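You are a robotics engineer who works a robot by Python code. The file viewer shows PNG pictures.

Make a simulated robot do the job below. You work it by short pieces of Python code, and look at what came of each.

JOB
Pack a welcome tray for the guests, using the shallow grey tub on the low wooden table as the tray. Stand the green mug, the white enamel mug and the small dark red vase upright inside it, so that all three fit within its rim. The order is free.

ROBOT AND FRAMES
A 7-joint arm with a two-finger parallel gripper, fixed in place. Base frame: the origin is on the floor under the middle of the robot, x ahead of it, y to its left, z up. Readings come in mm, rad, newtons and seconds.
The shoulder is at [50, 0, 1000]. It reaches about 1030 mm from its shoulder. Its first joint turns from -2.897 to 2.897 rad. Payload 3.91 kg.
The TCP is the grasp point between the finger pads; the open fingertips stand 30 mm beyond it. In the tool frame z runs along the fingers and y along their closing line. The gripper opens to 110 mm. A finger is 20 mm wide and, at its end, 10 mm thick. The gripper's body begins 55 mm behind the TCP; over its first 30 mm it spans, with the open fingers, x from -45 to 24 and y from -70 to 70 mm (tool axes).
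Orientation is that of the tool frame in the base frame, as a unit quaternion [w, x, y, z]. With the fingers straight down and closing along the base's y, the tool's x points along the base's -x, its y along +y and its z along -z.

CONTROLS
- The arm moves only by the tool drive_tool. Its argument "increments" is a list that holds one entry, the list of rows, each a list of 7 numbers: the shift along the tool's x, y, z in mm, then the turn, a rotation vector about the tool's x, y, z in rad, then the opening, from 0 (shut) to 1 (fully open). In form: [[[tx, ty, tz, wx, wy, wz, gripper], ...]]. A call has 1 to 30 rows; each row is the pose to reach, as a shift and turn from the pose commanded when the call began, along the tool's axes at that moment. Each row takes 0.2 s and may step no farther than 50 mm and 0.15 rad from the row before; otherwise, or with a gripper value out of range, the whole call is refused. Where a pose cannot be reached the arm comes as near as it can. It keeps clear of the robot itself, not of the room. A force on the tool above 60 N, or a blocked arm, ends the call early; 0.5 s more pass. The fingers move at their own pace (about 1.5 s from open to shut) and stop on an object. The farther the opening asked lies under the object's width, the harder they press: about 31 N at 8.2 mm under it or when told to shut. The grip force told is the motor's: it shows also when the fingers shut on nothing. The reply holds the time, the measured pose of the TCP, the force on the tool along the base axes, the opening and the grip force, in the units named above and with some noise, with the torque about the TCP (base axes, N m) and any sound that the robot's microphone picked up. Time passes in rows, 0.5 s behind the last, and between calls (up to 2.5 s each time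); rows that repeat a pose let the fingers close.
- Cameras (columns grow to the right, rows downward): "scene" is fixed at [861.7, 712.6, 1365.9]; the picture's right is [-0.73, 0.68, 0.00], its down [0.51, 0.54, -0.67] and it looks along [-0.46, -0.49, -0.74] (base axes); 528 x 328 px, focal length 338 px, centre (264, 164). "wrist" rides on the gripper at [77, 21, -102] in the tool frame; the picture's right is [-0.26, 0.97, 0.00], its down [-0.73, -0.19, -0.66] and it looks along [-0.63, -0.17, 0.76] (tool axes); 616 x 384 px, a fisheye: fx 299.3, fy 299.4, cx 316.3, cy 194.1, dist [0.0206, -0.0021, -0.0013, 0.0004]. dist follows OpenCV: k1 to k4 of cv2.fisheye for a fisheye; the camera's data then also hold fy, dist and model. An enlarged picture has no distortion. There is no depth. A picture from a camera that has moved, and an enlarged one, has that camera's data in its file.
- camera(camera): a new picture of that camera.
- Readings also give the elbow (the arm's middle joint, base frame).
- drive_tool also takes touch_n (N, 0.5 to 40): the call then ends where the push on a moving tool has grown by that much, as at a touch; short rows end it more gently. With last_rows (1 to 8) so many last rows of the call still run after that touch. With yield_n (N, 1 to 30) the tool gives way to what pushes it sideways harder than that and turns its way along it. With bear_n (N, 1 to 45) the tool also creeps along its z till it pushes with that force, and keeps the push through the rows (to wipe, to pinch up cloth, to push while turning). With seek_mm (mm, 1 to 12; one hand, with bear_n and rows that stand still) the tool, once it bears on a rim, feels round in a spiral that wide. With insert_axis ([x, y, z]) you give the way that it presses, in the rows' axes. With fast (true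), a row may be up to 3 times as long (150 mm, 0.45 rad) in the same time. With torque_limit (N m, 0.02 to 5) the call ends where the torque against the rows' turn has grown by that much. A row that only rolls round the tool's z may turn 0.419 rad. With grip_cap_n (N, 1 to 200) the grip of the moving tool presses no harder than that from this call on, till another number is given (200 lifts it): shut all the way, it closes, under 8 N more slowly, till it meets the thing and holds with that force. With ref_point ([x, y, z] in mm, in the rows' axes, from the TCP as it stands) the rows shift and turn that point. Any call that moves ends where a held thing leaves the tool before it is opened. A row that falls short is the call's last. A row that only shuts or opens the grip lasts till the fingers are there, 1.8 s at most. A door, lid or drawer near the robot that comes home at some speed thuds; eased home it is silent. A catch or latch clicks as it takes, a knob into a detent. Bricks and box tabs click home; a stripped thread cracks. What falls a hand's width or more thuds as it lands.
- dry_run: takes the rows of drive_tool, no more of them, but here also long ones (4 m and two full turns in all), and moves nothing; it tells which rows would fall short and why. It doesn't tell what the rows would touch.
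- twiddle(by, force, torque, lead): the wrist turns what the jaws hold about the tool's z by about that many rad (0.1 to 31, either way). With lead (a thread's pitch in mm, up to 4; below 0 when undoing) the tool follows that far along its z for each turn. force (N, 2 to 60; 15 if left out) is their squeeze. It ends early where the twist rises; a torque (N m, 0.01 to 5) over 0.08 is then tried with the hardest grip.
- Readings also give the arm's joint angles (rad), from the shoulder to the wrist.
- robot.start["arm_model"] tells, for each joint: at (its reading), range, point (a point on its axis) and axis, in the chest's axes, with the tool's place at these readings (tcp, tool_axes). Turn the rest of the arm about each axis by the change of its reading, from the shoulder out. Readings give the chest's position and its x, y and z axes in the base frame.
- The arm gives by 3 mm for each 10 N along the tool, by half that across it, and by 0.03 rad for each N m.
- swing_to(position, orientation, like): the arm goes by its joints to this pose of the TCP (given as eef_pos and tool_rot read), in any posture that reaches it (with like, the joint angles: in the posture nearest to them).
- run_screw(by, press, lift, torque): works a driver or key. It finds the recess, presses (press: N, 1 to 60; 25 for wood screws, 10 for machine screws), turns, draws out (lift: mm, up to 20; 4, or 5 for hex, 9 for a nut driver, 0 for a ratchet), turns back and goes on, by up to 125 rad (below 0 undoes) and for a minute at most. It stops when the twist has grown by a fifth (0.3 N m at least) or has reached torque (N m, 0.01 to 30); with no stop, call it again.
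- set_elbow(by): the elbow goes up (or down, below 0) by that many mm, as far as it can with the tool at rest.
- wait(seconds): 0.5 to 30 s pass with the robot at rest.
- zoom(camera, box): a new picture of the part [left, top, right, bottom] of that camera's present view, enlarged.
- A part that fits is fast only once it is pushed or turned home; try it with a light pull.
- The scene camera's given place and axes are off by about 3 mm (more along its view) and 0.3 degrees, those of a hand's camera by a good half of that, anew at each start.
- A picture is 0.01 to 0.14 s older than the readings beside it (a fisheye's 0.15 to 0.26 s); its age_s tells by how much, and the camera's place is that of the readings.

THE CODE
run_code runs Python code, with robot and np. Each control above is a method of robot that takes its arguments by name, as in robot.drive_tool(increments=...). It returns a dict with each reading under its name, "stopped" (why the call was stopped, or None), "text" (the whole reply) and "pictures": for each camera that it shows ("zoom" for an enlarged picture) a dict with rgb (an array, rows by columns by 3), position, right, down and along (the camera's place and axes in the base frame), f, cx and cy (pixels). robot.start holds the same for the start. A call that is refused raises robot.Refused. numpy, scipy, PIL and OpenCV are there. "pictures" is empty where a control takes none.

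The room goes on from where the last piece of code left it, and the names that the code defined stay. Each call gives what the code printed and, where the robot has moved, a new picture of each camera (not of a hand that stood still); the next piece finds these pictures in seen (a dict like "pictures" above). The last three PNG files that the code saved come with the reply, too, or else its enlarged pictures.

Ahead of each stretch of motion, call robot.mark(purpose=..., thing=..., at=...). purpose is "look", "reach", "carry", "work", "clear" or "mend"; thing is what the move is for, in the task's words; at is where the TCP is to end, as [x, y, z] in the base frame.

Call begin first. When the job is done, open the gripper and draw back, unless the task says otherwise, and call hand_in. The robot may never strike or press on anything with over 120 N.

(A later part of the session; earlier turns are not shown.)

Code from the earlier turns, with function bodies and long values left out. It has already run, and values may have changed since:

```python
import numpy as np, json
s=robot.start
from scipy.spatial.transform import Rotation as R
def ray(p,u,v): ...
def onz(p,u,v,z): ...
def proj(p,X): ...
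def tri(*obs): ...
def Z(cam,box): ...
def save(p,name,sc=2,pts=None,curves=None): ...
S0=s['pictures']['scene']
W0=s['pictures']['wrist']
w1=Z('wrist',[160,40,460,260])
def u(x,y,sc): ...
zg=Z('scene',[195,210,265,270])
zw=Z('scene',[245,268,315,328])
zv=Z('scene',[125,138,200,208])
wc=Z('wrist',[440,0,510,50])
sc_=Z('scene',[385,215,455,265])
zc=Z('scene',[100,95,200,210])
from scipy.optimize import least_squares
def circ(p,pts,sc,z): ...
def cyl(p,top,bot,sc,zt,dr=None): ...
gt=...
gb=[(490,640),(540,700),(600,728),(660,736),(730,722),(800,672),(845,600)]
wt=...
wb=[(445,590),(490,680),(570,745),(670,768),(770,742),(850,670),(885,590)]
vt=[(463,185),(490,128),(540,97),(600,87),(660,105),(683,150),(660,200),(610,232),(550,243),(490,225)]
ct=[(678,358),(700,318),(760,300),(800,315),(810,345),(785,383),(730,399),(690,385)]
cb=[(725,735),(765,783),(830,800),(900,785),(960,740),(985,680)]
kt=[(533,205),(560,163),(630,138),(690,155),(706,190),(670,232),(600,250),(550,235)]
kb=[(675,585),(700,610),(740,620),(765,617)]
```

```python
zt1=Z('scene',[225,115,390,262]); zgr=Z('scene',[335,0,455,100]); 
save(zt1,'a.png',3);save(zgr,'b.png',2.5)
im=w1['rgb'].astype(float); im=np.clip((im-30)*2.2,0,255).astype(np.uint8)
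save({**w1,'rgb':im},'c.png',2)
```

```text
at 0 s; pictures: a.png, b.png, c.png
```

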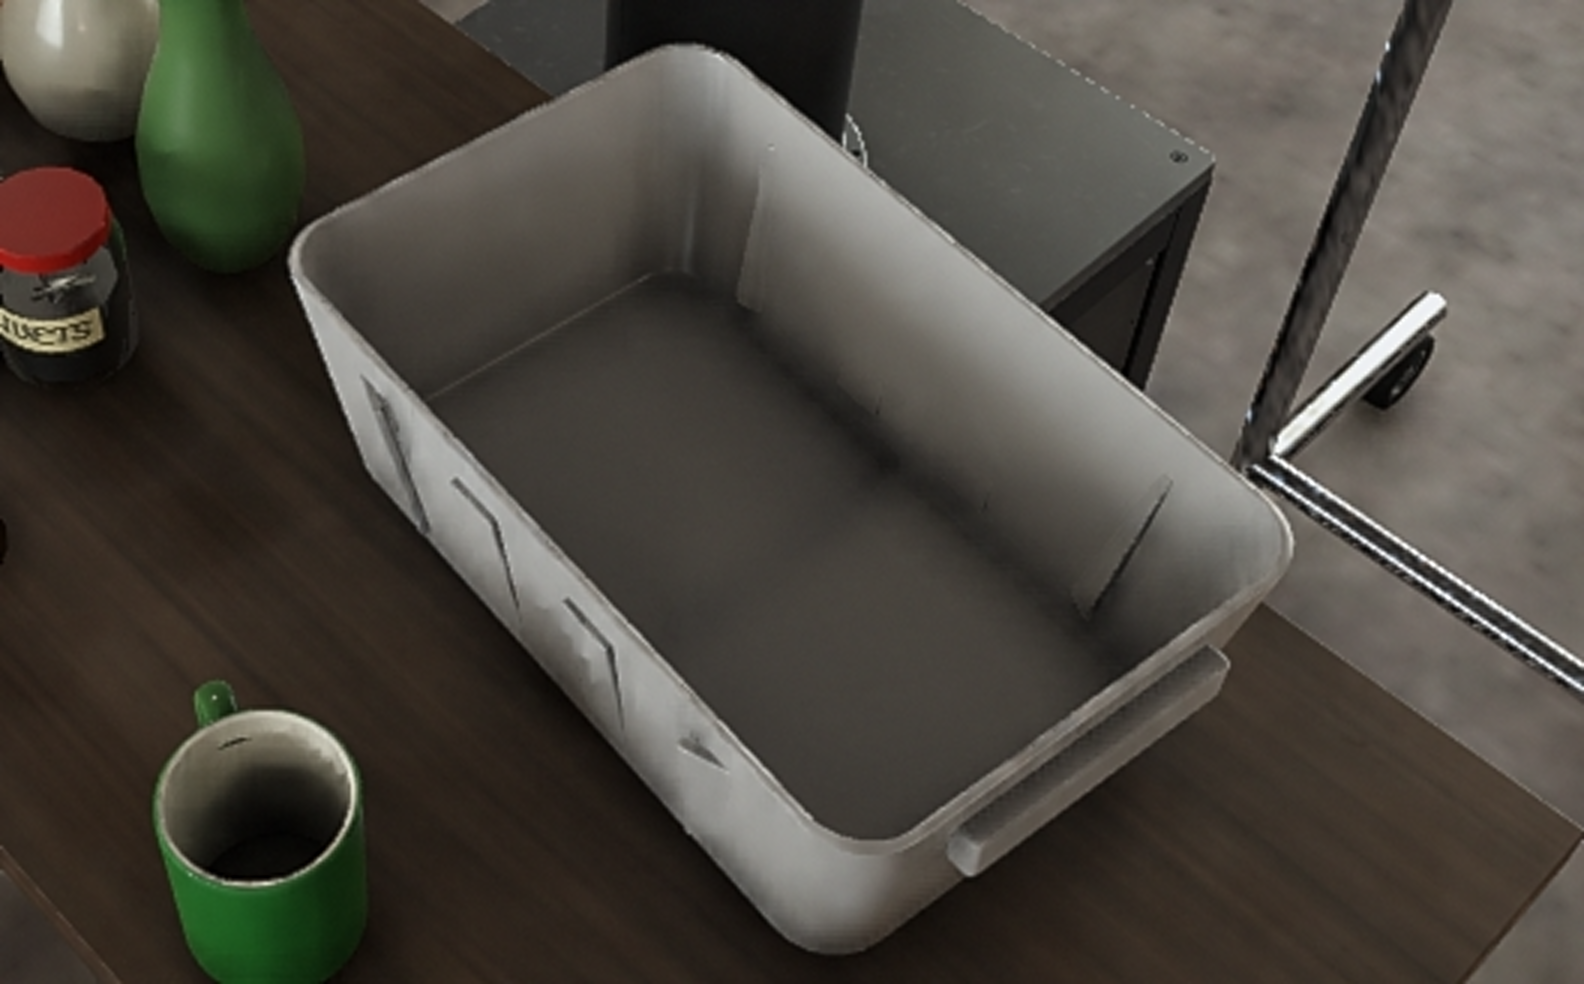

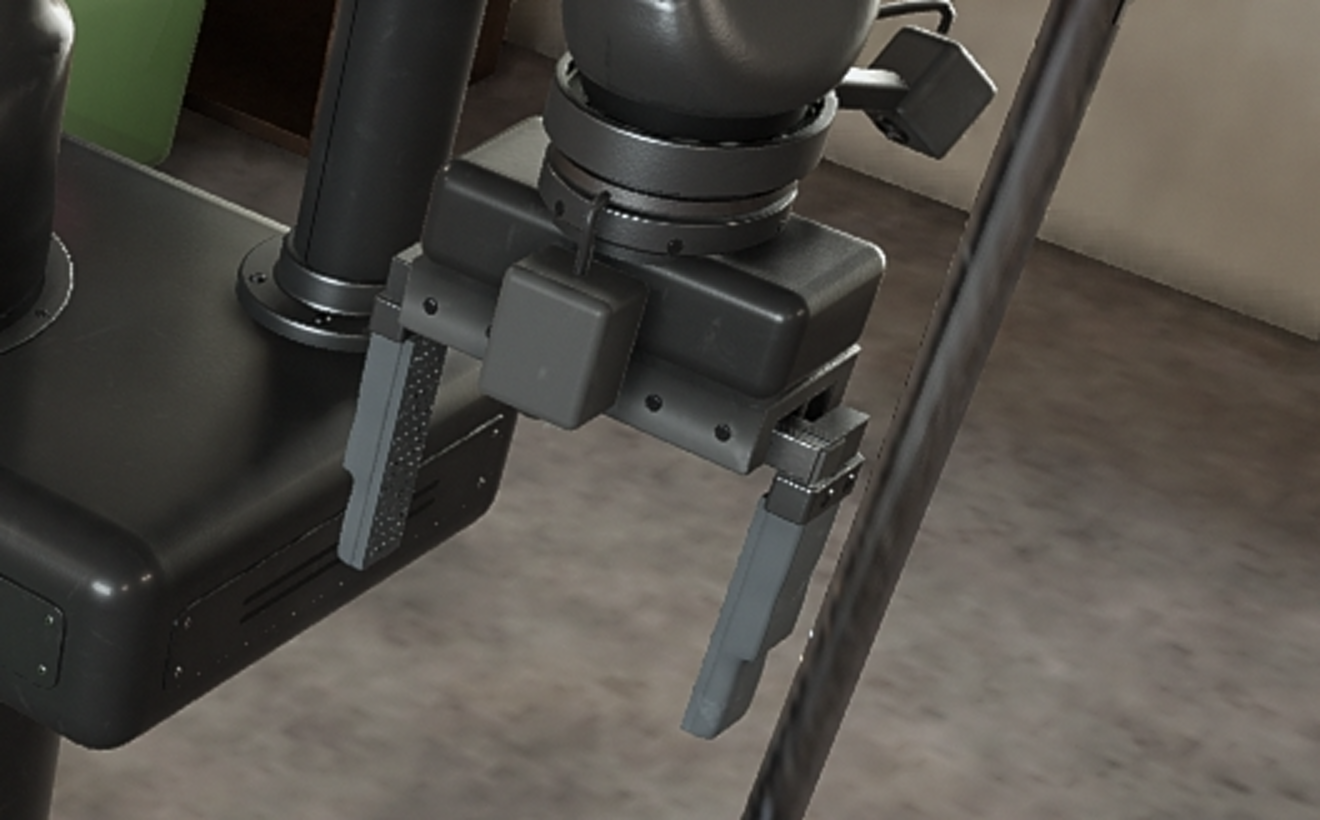

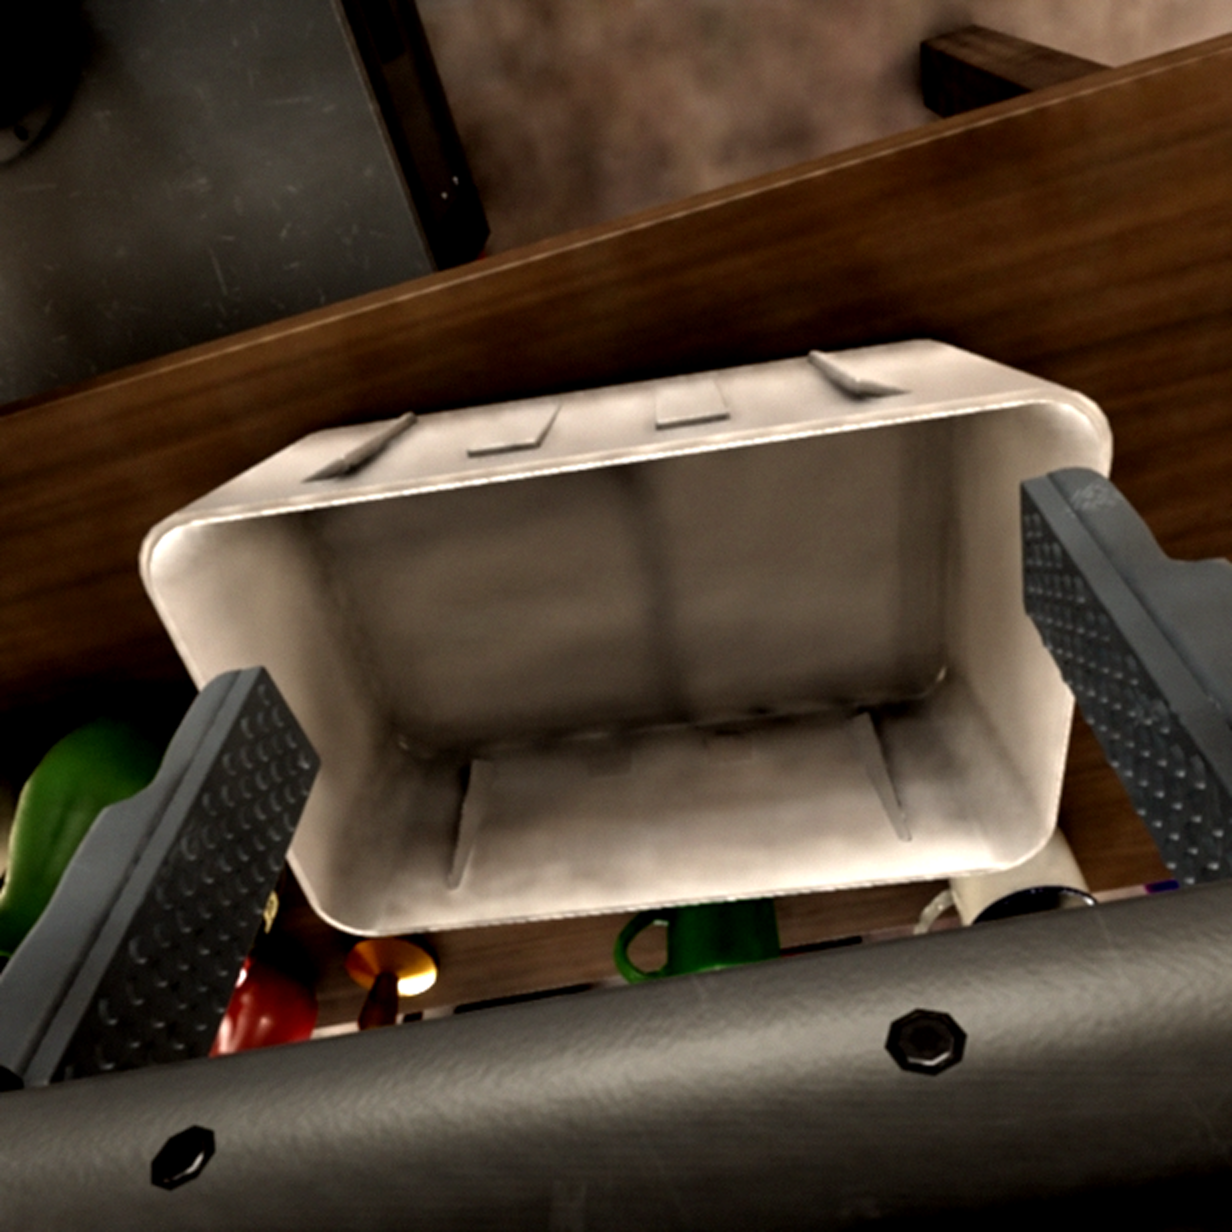

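```python
np.set_printoptions(suppress=True,precision=2)
print('rim scene')
for q in[(320,220),(650,52),(735,62),(1265,495),(1275,580),(920,832),(805,818),(300,280)]: print(q,onz(zt1,*u(*q,3),637))
print('rim wrist')
for q in[(200,517),(1020,398),(1110,460),(1058,820),(1000,868),(380,934),(310,900),(145,585)]: print(q,onz(w1,*u(*q,2),637))
print('floor scene')
for q in[(430,397),(650,275),(745,308),(1085,615)]: print(q,onz(zt1,*u(*q,3),503))
print('floor wrist')
for q in[(400,742),(480,755),(860,708),(942,675),(950,450),(320,550)]: print(q,onz(w1,*u(*q,2),503))
print('outer base')
for q in[(330,430),(915,340)]: print(q,onz(w1,*u(*q,2),500))
for q in[(370,470),(780,935)]: print(q,onz(zt1,*u(*q,3),500))
print('green handle',tri((zg,*u(535,100,2.5)),(w1,*u(622,965,2))),onz(zg,*u(540,125,2.5),580), onz(zg,*u(580,218,2.5),575))
print('white handle',onz(zw,*u(335,195,2.5),565),onz(zw,*u(385,198,2.5),568),onz(zw,*u(485,275,2.5),562))
```

```text
rim scene
(320, 220) [429.58 131.74 637.  ]
(650, 52) [238.8  153.67 637.  ]
(735, 62) [214.04 186.89 637.  ]
(1265, 495) [250.87 514.04 637.  ]
(1275, 580) [283.74 540.97 637.  ]
(920, 832) [471.5  517.04 637.  ]
(805, 818) [497.5  484.87 637.  ]
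(300, 280) [459.96 154.15 637.  ]
rim wrist
(200, 517) [217.94 184.75 637.  ]
(1020, 398) [253.97 501.49 637.  ]
(1110, 460) [286.78 534.18 637.  ]
(1058, 820) [472.11 514.4  637.  ]
(1000, 868) [498.98 485.03 637.  ]
(380, 934) [463.07 150.25 637.  ]
(310, 900) [428.42 125.26 637.  ]
(145, 585) [238.94 146.47 637.  ]
floor scene
(430, 397) [390.   157.33 503.  ]
(650, 275) [250.25 173.99 503.  ]
(745, 308) [231.22 223.89 503.  ]
(1085, 615) [257.93 460.92 503.  ]
floor wrist
(400, 742) [430.01 150.36 503.  ]
(480, 755) [452.81 195.63 503.  ]
(860, 708) [478.48 435.46 503.  ]
(942, 675) [466.9  486.14 503.  ]
(950, 450) [328.63 500.36 503.  ]
(320, 550) [296.44 162.02 503.  ]
outer base
(330, 430) [238.32 196.08 500.  ]
(915, 340) [271.01 488.37 500.  ]
(370, 470) [440.71 169.98 500.  ]
(780, 935) [477.46 471.42 500.  ]
green handle (array([596.6, 252.6, 570.1]), [2.1, 2.1]) [602.89 266.03 580.  ] [608.88 285.53 575.  ]
white handle [647.56 456.52 565.  ] [642.29 463.92 568.  ] [637.2  484.25 562.  ]
at 0 s; pictures: none, as the robot has not moved
```

```python
from scipy.spatial.transform import Slerp
cur=dict(s); grip=1.0
def Rq(q): return R.from_quat([q[1],q[2],q[3],q[0]])
def Rdown(deg):
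    a=np.radians(deg);x=np.array([np.cos(a),np.sin(a),0]);z=np.array([0,0,-1.]);return R.from_matrix(np.c_[x,np.cross(z,x),z])
def rounded(P,rad):
    P=[np.array(p,float) for p in P];out=[P[0]]
    for i in range(1,len(P)-1):
        a,b,c=P[i-1],P[i],P[i+1];la,lc=np.linalg.norm(a-b),np.linalg.norm(c-b)
        ra=min(rad,la*(0.95 if i==1 else .5));rc=min(rad,lc*(0.95 if i==len(P)-2 else .5))
        p0=b+(a-b)/la*ra;p2=b+(c-b)/lc*rc
        for t in np.linspace(0,1,20): out.append((1-t)**2*p0+2*t*(1-t)*b+t*t*p2)
    out.append(P[-1]);return np.array(out)
def plan(way,yaw,g=None,step=42,rad=60,turn=(0,1),gspan=(0,1),nmin=3):
    p0=np.array(cur['eef_pos'],float);R0=Rq(cur['tool_rot']);R1=Rdown(yaw) if np.isscalar(yaw) else yaw
    C=rounded([p0]+list(way),rad);L=np.r_[0,np.cumsum(np.linalg.norm(np.diff(C,axis=0),axis=1))]
    rv=(R0.inv()*R1).as_rotvec();g=grip if g is None else g
    for n in range(nmin,31):
        k=np.arange(n)+.5;v=np.minimum(1,np.minimum(k,n-k)/2.5);f=np.cumsum(v)/v.sum()
        P=np.array([np.interp(f*L[-1],L,C[:,i]) for i in range(3)]).T
        ft=np.clip((f-turn[0])/(turn[1]-turn[0]),0,1);fg=np.clip((f-gspan[0])/(gspan[1]-gspan[0]),0,1)
        if np.diff(np.r_[0,f]).max()*L[-1]<=step and np.diff(np.r_[0,ft]).max()*np.linalg.norm(rv)<=0.14: break
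    else: raise Exception('too long')
    rows=np.c_[R0.inv().apply(P-p0),np.outer(ft,rv),grip+(g-grip)*fg]
    return rows.tolist(),P
def show(r):
    print({k:r.get(k) for k in('t','stopped','eef_pos','tool_rot','contact_force','wrist_torque','width','finger_force','joint angles')})
    for l in r['text'].splitlines():
        if 'sound' in l or 'heard' in l: print(l)
def run(rows,**kw):
    global cur,grip
    r=robot.drive_tool(increments=[rows],**kw);cur=r;grip=rows[-1][6];show(r);return r
rows,P=plan([[629,523,745],[629,523,665]],103,rad=90)
print(len(rows));d=robot.dry_run(increments=[rows]);print(d['text'])
print('pole foot',onz(S0,*u(1130,550,3),70))
```

```text
17
every row is in reach
pole foot [-248.66  333.24   70.  ]
at 0 s; pictures: scene, wrist
```

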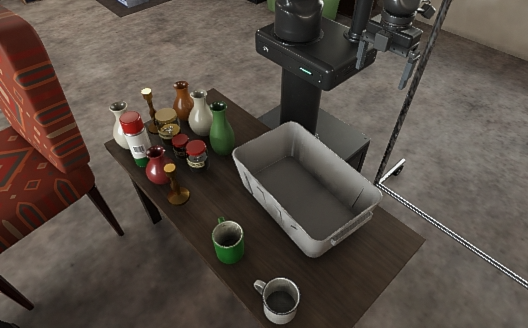

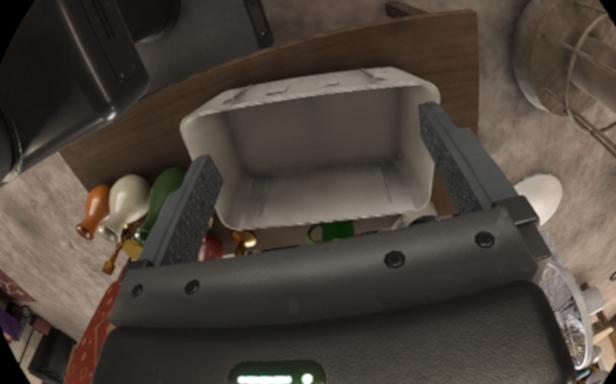

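```python
robot.mark(purpose='reach',thing='white enamel mug',at=[629,523,560])
rows,P=plan([[629,523,745],[629,523,650]],103,rad=90)
r=run(rows)
def ring(c,rad,z): 
    t=np.linspace(0,2*np.pi,60);return np.c_[c[0]+rad*np.cos(t),c[1]+rad*np.sin(t),np.full(60,z)]
w2=Z('wrist',[216,10,416,210]); save(w2,'a.png',2,curves=[ring((629,523),44.6,577)])
```

```text
{'t': 3.8, 'stopped': None, 'eef_pos': [628.6, 523.5, 649.3], 'tool_rot': [-0.002, 0.622, 0.783, -0.003], 'contact_force': [0.5, 0.2, 0.2], 'wrist_torque': [0.0, -0.02, 0.0], 'width': 110.4, 'finger_force': 0.1, 'joint angles': [-0.82, 1.408, -0.246, 0.733, 0.286, 1.03, 1.97]}
at 4 s; pictures: scene, wrist, a.png
```

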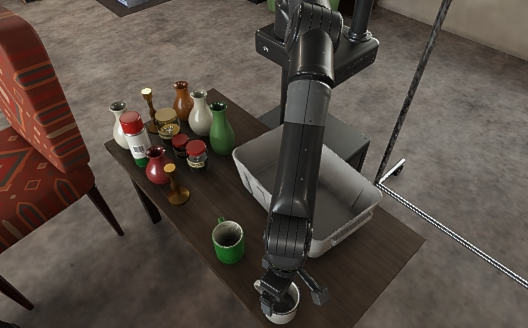

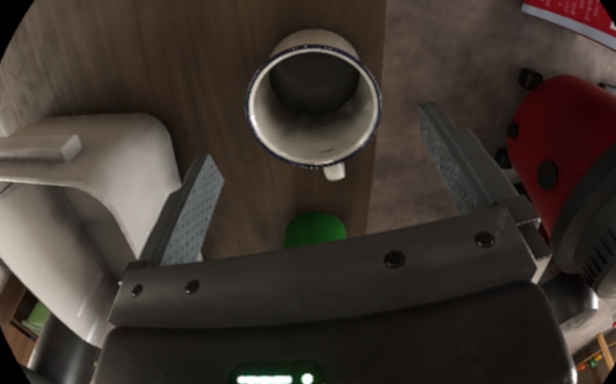

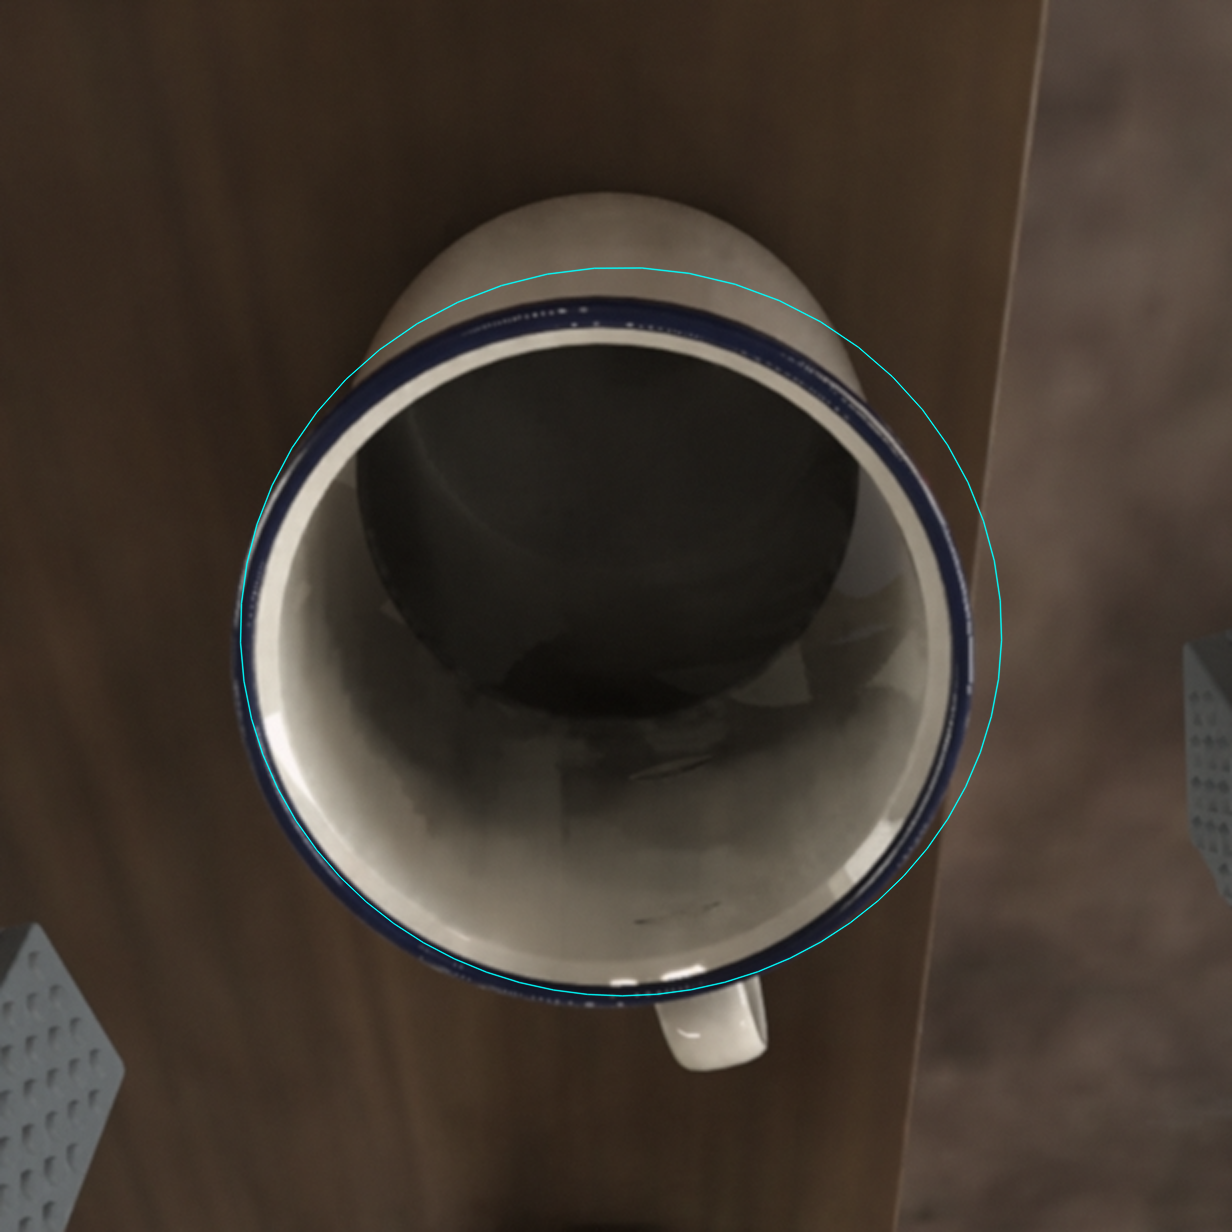

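```python
wt2=[(230,660),(270,495),(355,383),(470,317),(600,296),(740,322),(865,402),(950,530),(974,670),(935,820),(850,918),(757,974),(600,1007),(450,978),(320,893),(250,775)]
wb2=[(400,303),(460,240),(530,204),(605,192),(690,207),(770,255),(830,325)]
for z in(568,571,574,577): print(z,circ(w2,wt2,2,z),circ(zw,wt,2.5,z))
for z in (496,500,504): print(cyl(w2,wt2,wb2,2,z))
for z in (490,495,500): print(onz(w2,*u(1046,0,2),z),onz(w2,*u(897,1230,2),z),onz(zw,*u(0,303,2.5),z),onz(zw,*u(455,818,2.5),z))
```

```text
568 (array([626.3, 516.3,  46.6]), 0.8) (array([626.5, 520.7,  45.1]), 0.5)
571 (array([626.4, 517.8,  45.8]), 0.8) (array([627.4, 521.4,  44.9]), 0.5)
574 (array([626.5, 519.2,  45.1]), 0.8) (array([628.2, 522.2,  44.8]), 0.5)
577 (array([626.6, 520.6,  44.3]), 0.8) (array([629.1, 522.9,  44.6]), 0.5)
(array([626.6, 519.8,  44.7, 575.4,  40.5]), 0.8)
(array([626.7, 521.1,  44. , 578.1,  39.8]), 0.8)
(array([626.8, 522.5,  43.3, 580.9,  39.2]), 0.8)
[688.31 579.94 490.  ] [688.   346.41 490.  ] [688.3  404.41 490.  ] [688.03 530.77 490.  ]
[687.24 580.4  495.  ] [686.94 351.33 495.  ] [689.29 406.17 495.  ] [689.02 531.81 495.  ]
[686.17 580.85 500.  ] [685.87 356.26 500.  ] [690.28 407.93 500.  ] [690.02 532.85 500.  ]
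at 4 s; pictures: none, as the robot has not moved
```

```python
robot.mark(purpose='reach',thing='white enamel mug',at=[626.6,520,559])
rows,P=plan([[626.7,519.8,559]],103,step=28)
rows.append(rows[-1][:6]+[0.0])
r=run(rows)
zz=Z('scene',[235,255,335,328]);save(zz,'a.png',2)
```

```text
{'t': 6.7, 'stopped': None, 'eef_pos': [628.1, 517.7, 559.5], 'tool_rot': [0.001, 0.625, 0.781, 0.001], 'contact_force': [0.3, -0.7, 0.5], 'wrist_torque': [-0.04, 0.02, 0.02], 'width': 84.7, 'finger_force': 29.7, 'joint angles': [-0.798, 1.604, -0.243, 0.552, 0.288, 1.002, 1.997]}
at 7 s; pictures: scene, wrist, a.png
```

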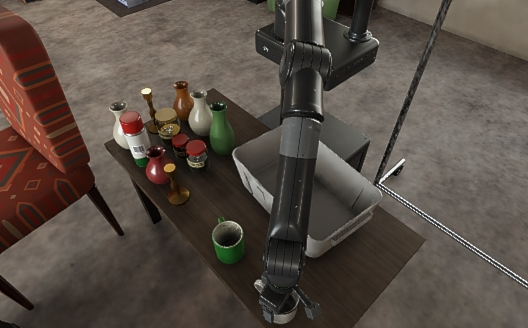

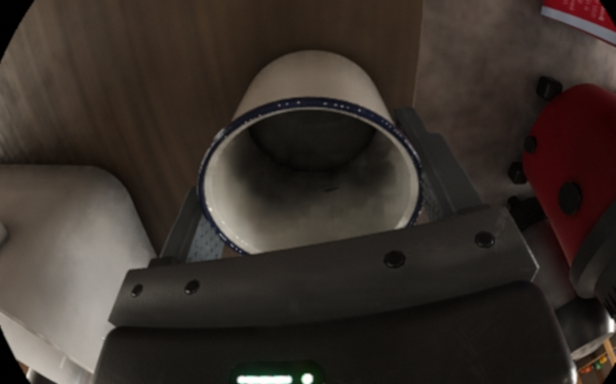

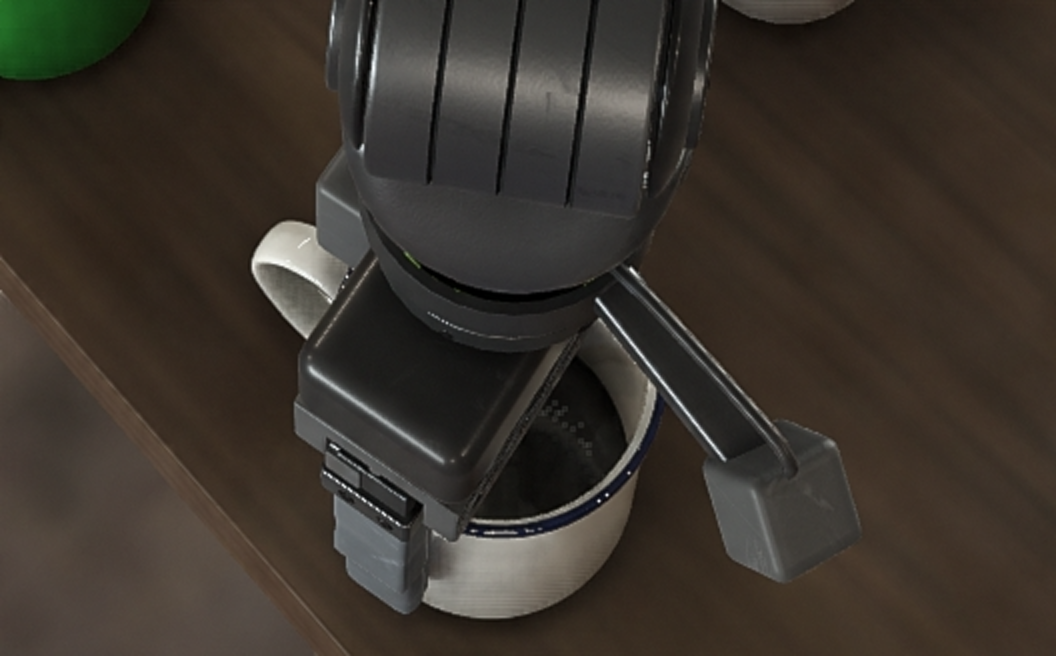

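```python
def tub(a,b): return np.array([356,334.])+a*np.array([.111,.994])+b*np.array([.994,-.111])
pw=tub(100,22)
robot.mark(purpose='carry',thing='white enamel mug',at=[*pw,563])
rows,P=plan([[628,518,745],[*pw,745],[*pw,588]],103,rad=75,step=38)
print(len(rows))
r=run(rows)
zz=Z('scene',[250,140,400,260]);save(zz,'a.png',2)
save(robot.camera(camera='wrist')['pictures']['wrist'],'b.png',2)
```

```text
17
{'t': 10.5, 'stopped': None, 'eef_pos': [387.9, 430.3, 587.6], 'tool_rot': [0.0, 0.621, 0.784, 0.0], 'contact_force': [0.8, 0.0, -1.4], 'wrist_torque': [0.0, 0.0, 0.01], 'width': 84.4, 'finger_force': 28.9, 'joint angles': [-1.014, 1.087, -0.134, 1.758, 0.384, 0.323, 1.927]}
at 11 s; pictures: scene, wrist, a.png, b.png
```

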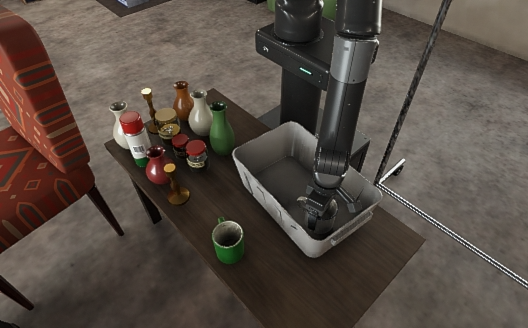

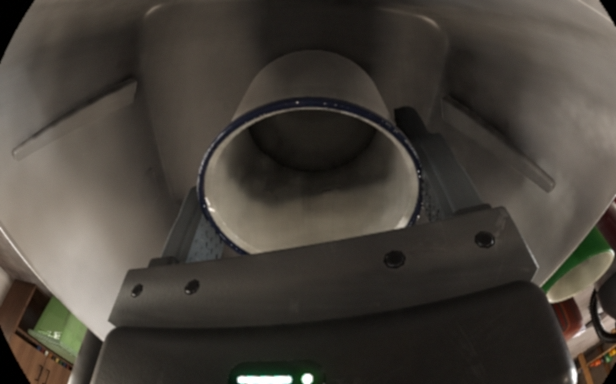

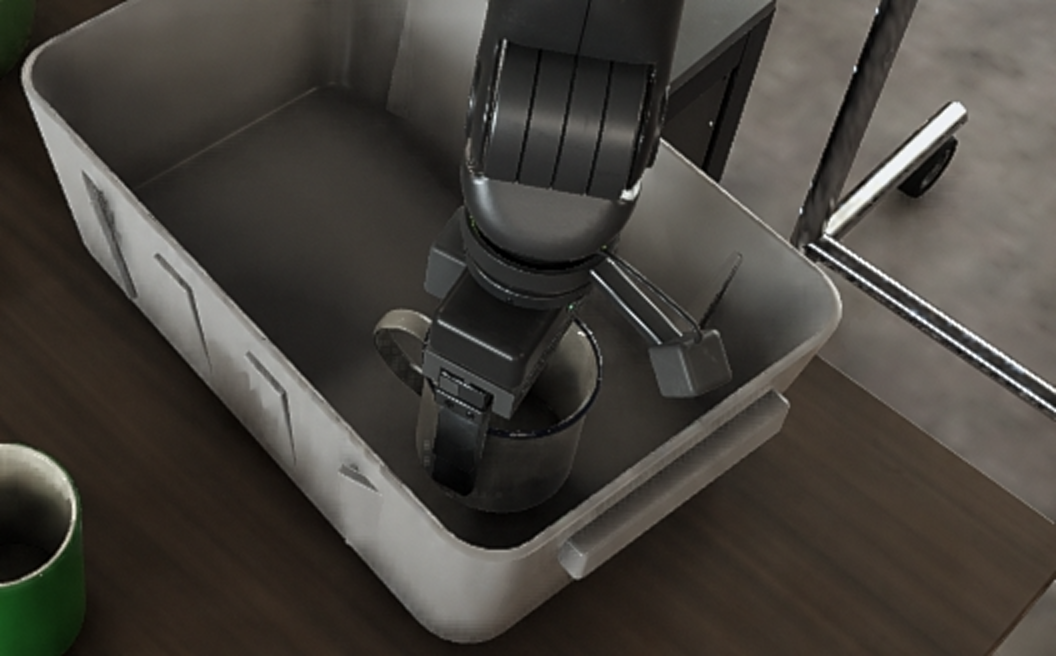

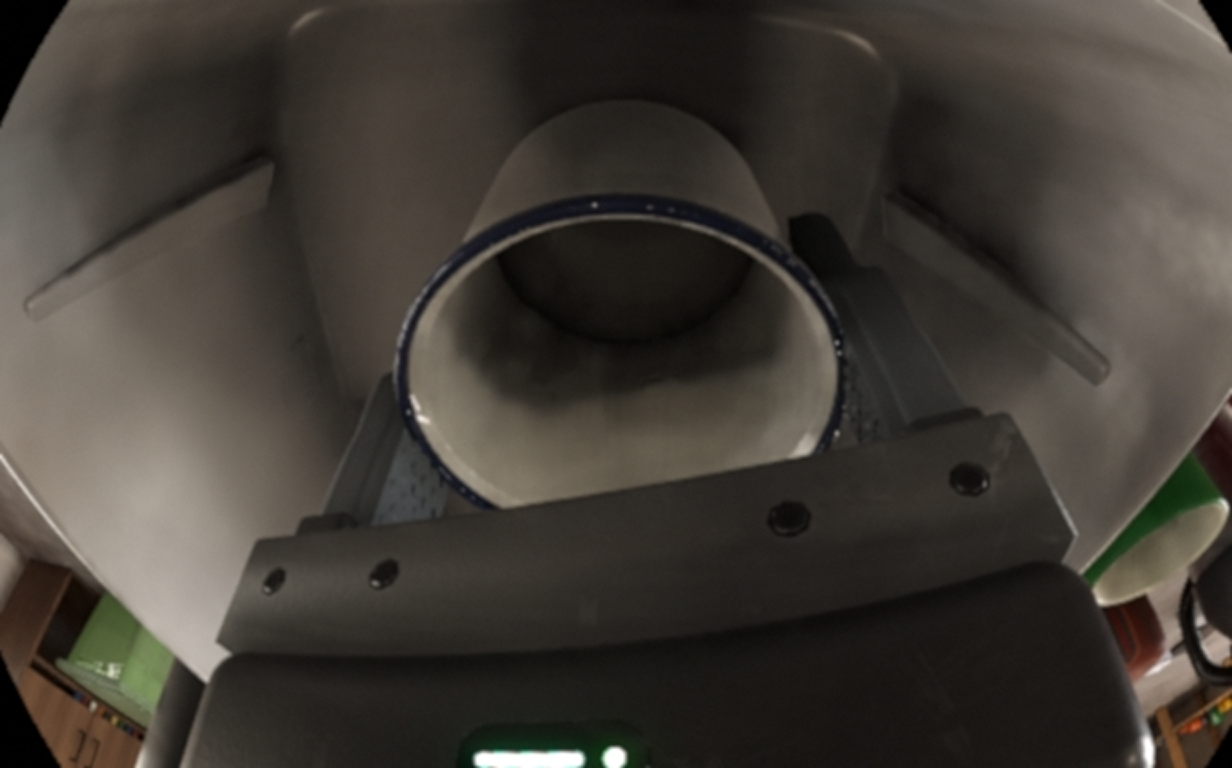

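```python
rows=[[0,0,d,0,0,0,0] for d in (5,10,14,17,19.5,22,24,26,28,30,32)]
r=run(rows,touch_n=3)
print(r['text'])
```

```text
{'t': 12.6, 'stopped': "stopped in row 8: the force on the tool changed by as much as was asked; the commanded pose now lies on the row's line, as far along as the tool got", 'eef_pos': [389.2, 430.9, 565.5], 'tool_rot': [0.0, 0.621, 0.784, 0.0], 'contact_force': [-0.2, 0.1, -1.7], 'wrist_torque': [0.0, -0.04, 0.01], 'width': 84.4, 'finger_force': 29.3, 'joint angles': [-1.007, 1.138, -0.127, 1.723, 0.391, 0.307, 1.922]}
t: 12.6
eef_pos: [389.2, 430.9, 565.5]
tool_rot: [0.0, 0.621, 0.784, 0.0]
contact_force: [-0.2, 0.1, -1.7]
wrist_torque: [0.0, -0.04, 0.01]
width: 84.4
finger_force: 29.3
joint angles: [-1.007, 1.138, -0.127, 1.723, 0.391, 0.307, 1.922]
elbow: [266.5, 335.2, 1141.5]
joints allow a turn about the tool's z of: [1.745, -6.109]
chest position: [0.7, 0.4, 1000.6]
chest axes: [[1.0, 0.0004, -0.0001], [-0.0004, 1.0, -0.0001], [0.0001, 0.0001, 1.0]]
stopped in row 8: the force on the tool changed by as much as was asked; the commanded pose now lies on the row's line, as far along as the tool got
at 13 s; pictures: scene, wrist
```

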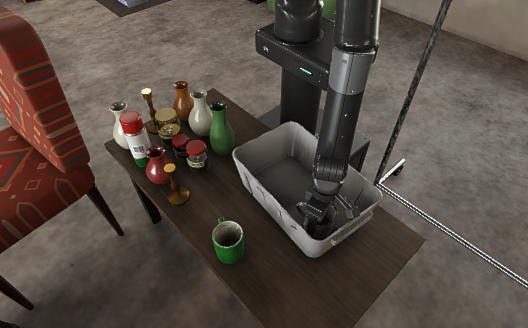

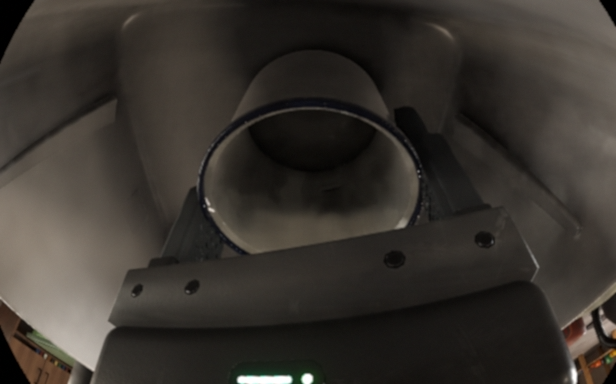

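```python
robot.mark(purpose='clear',thing='white enamel mug',at=cur['eef_pos'])
r=run([[0,0,0,0,0,0,0.96]])
robot.mark(purpose='reach',thing='green mug',at=[620,317,570])
p=cur['eef_pos']
rows,P=plan([[p[0],p[1],715],[620,317,715],[620,317,655]],75,g=1.0,rad=60,turn=(0.3,0.9),gspan=(0.3,0.4))
print(len(rows))
r=run(rows)
w3=Z('wrist',[216,10,416,210]); save(w3,'a.png',2,curves=[ring((620,317),39.8,590)])
```

```text
{'t': 13.6, 'stopped': None, 'eef_pos': [389.3, 431.1, 565.4], 'tool_rot': [0.0, 0.621, 0.784, -0.001], 'contact_force': [0.6, 0.0, 1.1], 'wrist_torque': [-0.04, 0.01, -0.03], 'width': 105.9, 'finger_force': 0.0, 'joint angles': [-1.009, 1.138, -0.129, 1.721, 0.391, 0.309, 1.922]}
13
{'t': 16.7, 'stopped': None, 'eef_pos': [618.5, 315.9, 654.4], 'tool_rot': [0.0, 0.793, 0.609, 0.003], 'contact_force': [0.1, -0.6, 0.3], 'wrist_torque': [-0.01, 0.01, -0.01], 'width': 109.8, 'finger_force': 0.1, 'joint angles': [-0.719, 1.103, -0.323, 1.461, 0.483, 0.653, 2.009]}
at 17 s; pictures: scene, wrist, a.png
```

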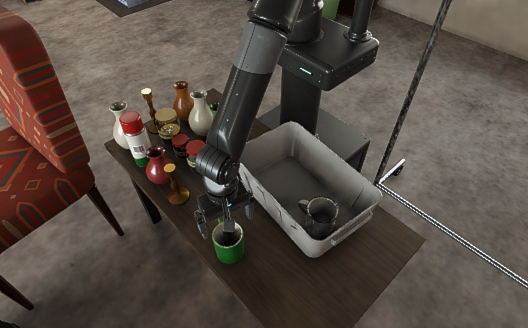

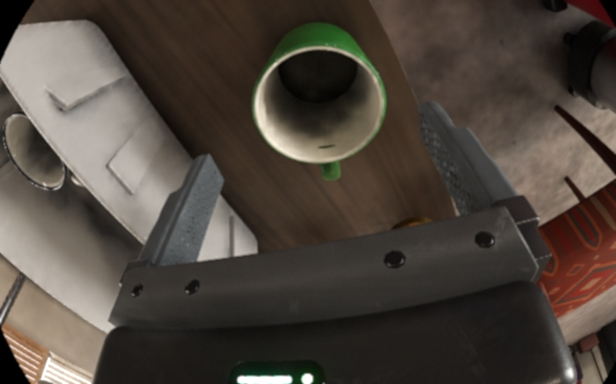

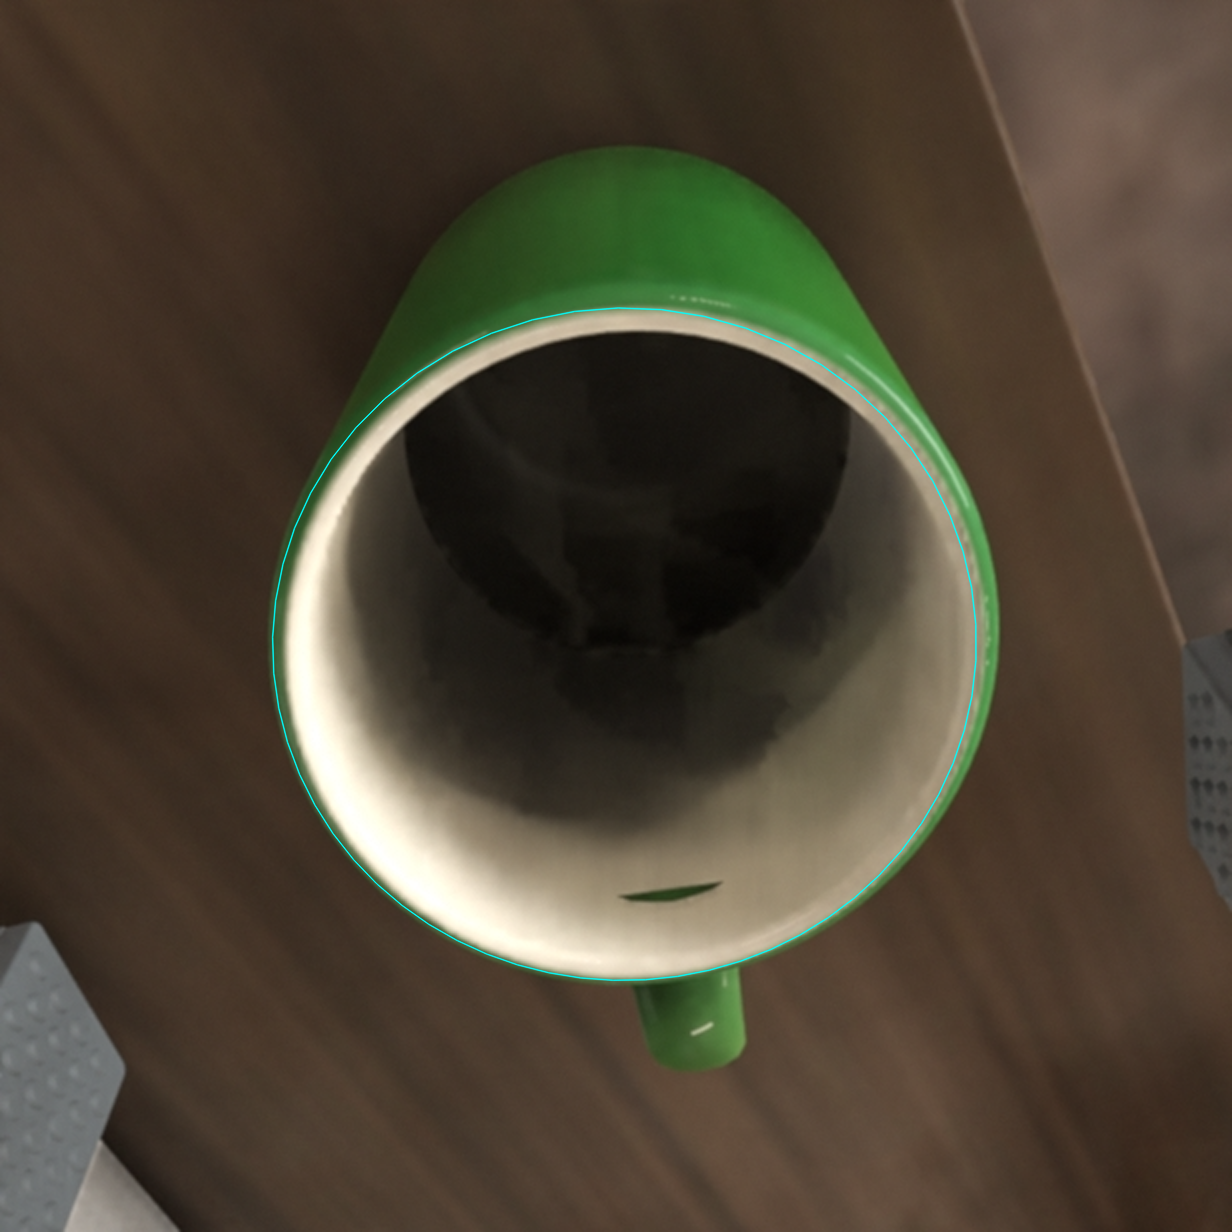

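```python
gt2=[(268,650),(300,505),(440,350),(630,292),(810,340),(950,470),(999,630),(960,790),(860,905),(738,968),(620,986),(480,957),(350,862),(290,760)]
for z in(588,591,594): print(z,circ(w3,gt2,2,z),circ(zg,gt,2.5,z))
zz=Z('scene',[280,180,360,240]);save(zz,'a.png',2,curves=[ring(tub(100,22)+[2,3],44.6,581)])
robot.mark(purpose='reach',thing='green mug',at=[621.3,318,570])
rows,P=plan([[621.3,318,570]],75,step=28)
rows.append(rows[-1][:6]+[0.0])
r=run(rows)
```

```text
588 (array([620.4, 315.8,  41.5]), 0.5) (array([621.3, 317.7,  39.9]), 0.5)
591 (array([621. , 317. ,  40.7]), 0.5) (array([622.2, 319.2,  39.7]), 0.5)
594 (array([621.7, 318.3,  40. ]), 0.5) (array([623.1, 320.8,  39.6]), 0.5)
{'t': 19.5, 'stopped': None, 'eef_pos': [623.1, 317.9, 568.9], 'tool_rot': [0.0, 0.794, 0.608, -0.001], 'contact_force': [0.3, 0.4, 1.2], 'wrist_torque': [-0.01, 0.06, 0.01], 'width': 79.0, 'finger_force': 31.1, 'joint angles': [-0.693, 1.276, -0.291, 1.339, 0.508, 0.602, 2.007]}
at 20 s; pictures: scene, wrist, a.png
```

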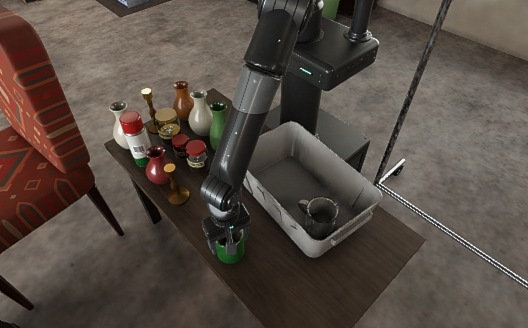

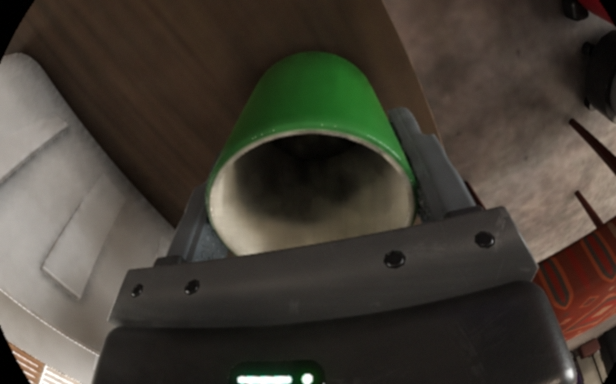

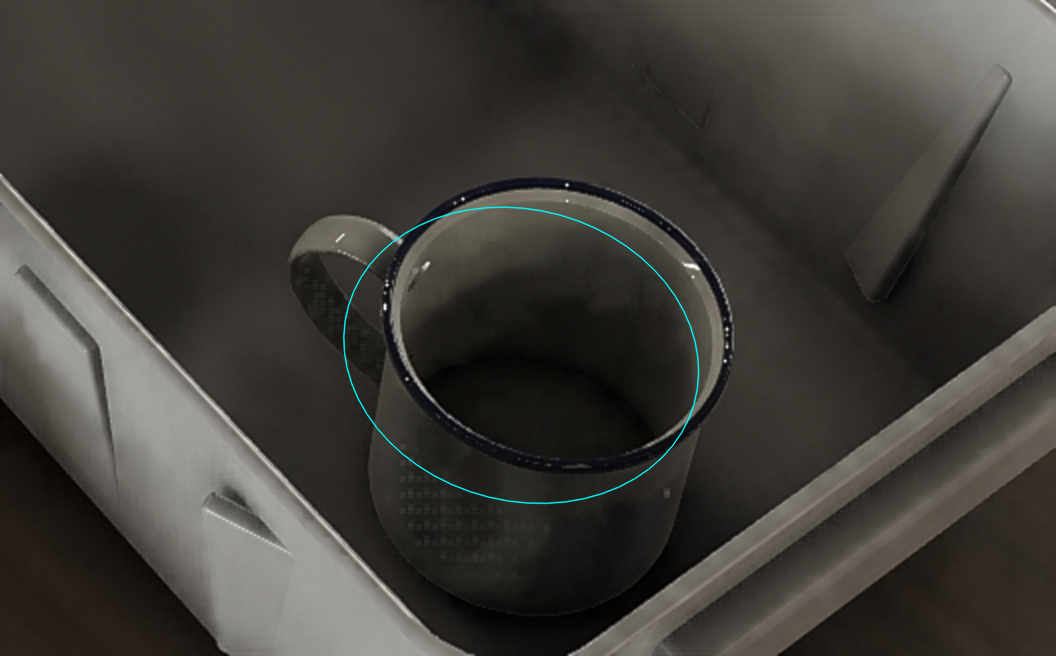

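```python
wt3=[(383,300),(400,243),(460,195),(545,177),(640,198),(710,260),(734,335),(715,402),(660,452),(575,473),(480,450),(410,390)]
wb3=[(385,530),(430,580),(480,605),(540,615),(600,603),(645,572),(672,530)]
print(cyl(zz,wt3,wb3,2,505))
for z in (575,581,587): print(circ(zz,wt3,2,z))
zt2=Z('scene',[225,115,390,262])
bl=(0.5*zt1['rgb']+0.5*zt2['rgb']).astype(np.uint8)
save({**zt2,'rgb':bl},'a.png',3)
print(zz['f'],zz['cx'],zz['cy'],tub(100,22))
```

```text
(array([376.7, 434.3,  44.9, 580.8,  41.4]), 1.1)
(array([373.2, 432.3,  45.2]), 1.1)
(array([376.9, 434.4,  44.9]), 1.1)
(array([380.6, 436.5,  44.5]), 1.1)
1848.2 -42.1 -87.5 [388.97 430.96]
at 20 s; pictures: a.png
```

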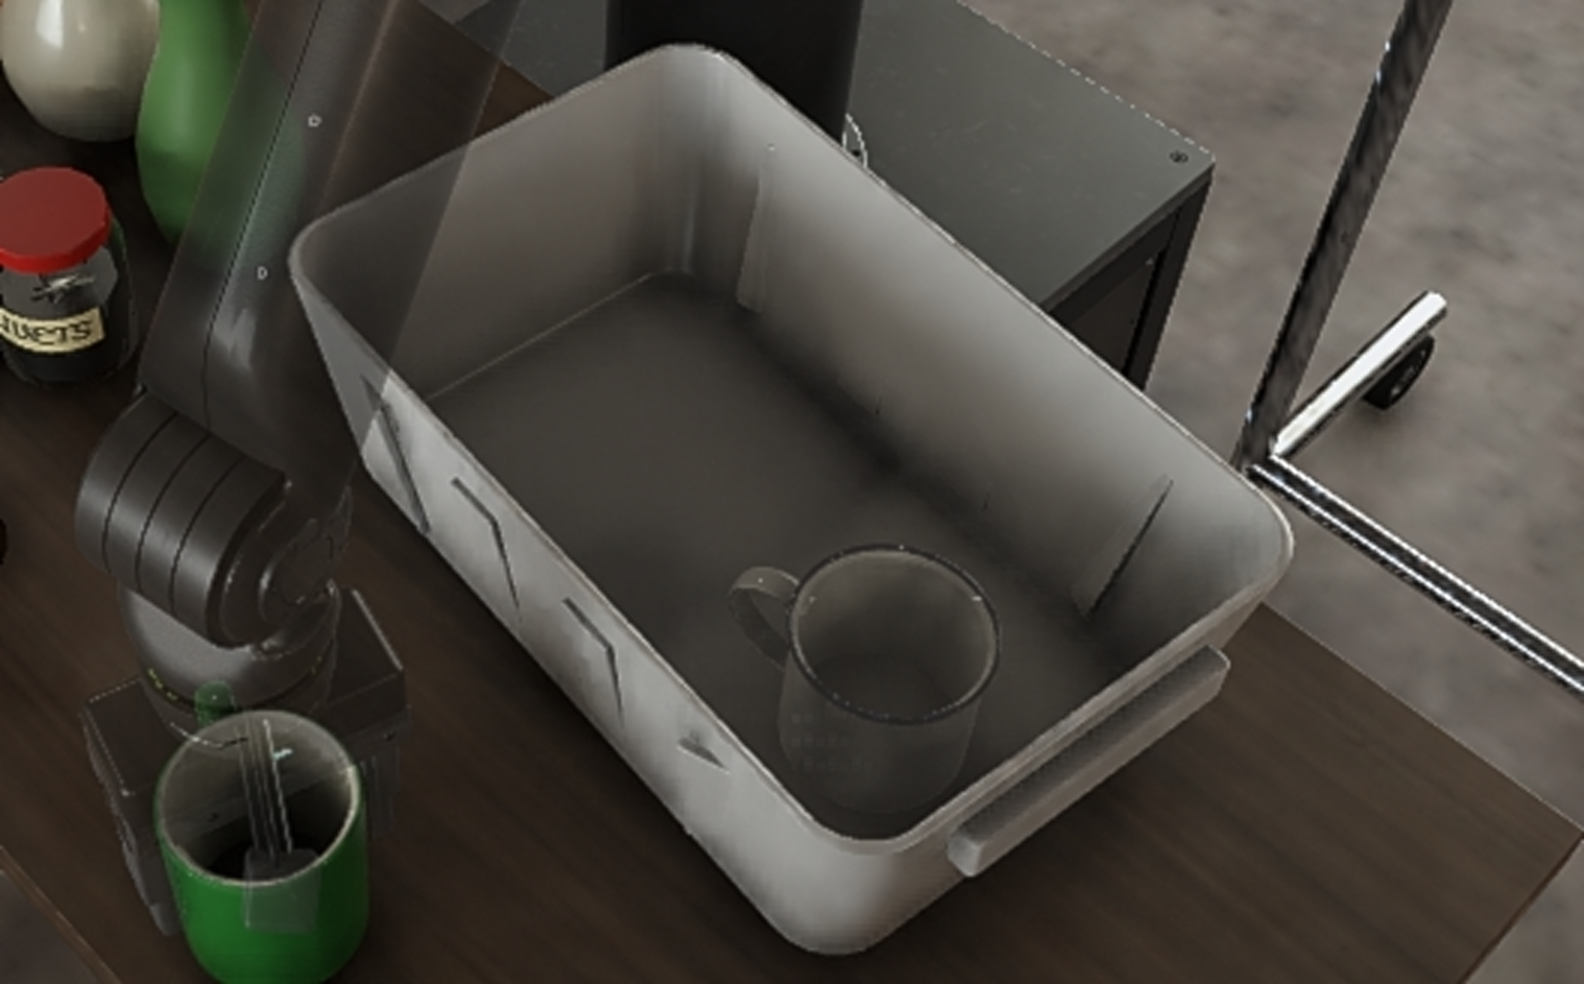

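```python
zq=Z('scene',[250,140,400,260])
q=(proj(zq,ring((388,431),44.6,604))+.5)*2-.5
print(q[q[:,0].argmax()],q[q[:,1].argmax()])
pg=tub(-12,-34)
print(pg,np.linalg.norm(pg-[376,432]))
rows,P=plan([[623,318,755],[*pg,755],[*pg,600]],82,rad=75,step=38)
print(len(rows));print(robot.dry_run(increments=[rows])['text'])
```

```text
[592.42 372.25] [515.41 437.5 ]
[320.87 325.85] 119.61508307901642
18
every row is in reach
at 20 s; pictures: scene, wrist, 036_zoom.png
```

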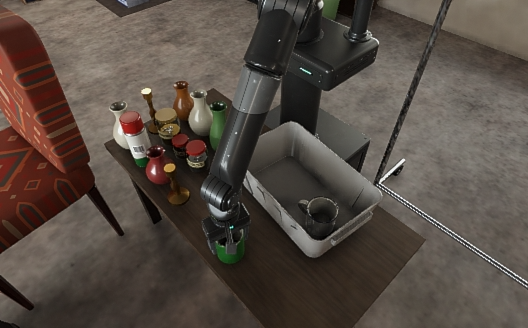

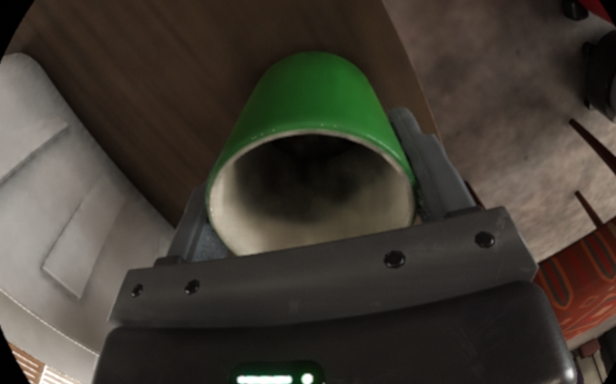

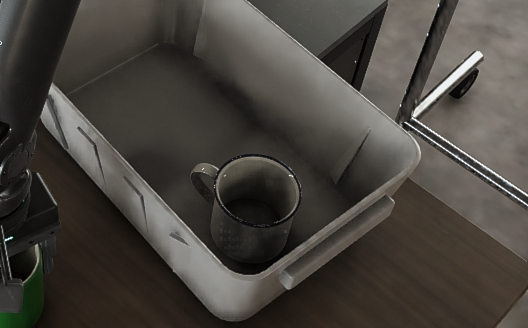

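```python
robot.mark(purpose='carry',thing='green mug',at=[*pg,575])
rows,P=plan([[623,318,755],[*pg,755],[*pg,595]],82,rad=75,step=34)
r=run(rows)
zz=Z('scene',[230,120,400,260]);save(zz,'a.png',2)
save(robot.camera(camera='wrist')['pictures']['wrist'],'b.png',2)
```

```text
{'t': 21.3, 'stopped': 'stopped in row 7: the held thing left the tool; the commanded pose is now the measured one', 'eef_pos': [594.9, 319.7, 741.3], 'tool_rot': [-0.002, 0.782, 0.624, 0.0], 'contact_force': [1.1, 0.4, -0.5], 'wrist_torque': [0.02, 0.01, 0.01], 'width': 25.9, 'finger_force': 0.0, 'joint angles': [-0.768, 0.922, -0.346, 1.576, 0.426, 0.719, 2.019]}
at 22 s; pictures: scene, wrist, a.png, b.png
```

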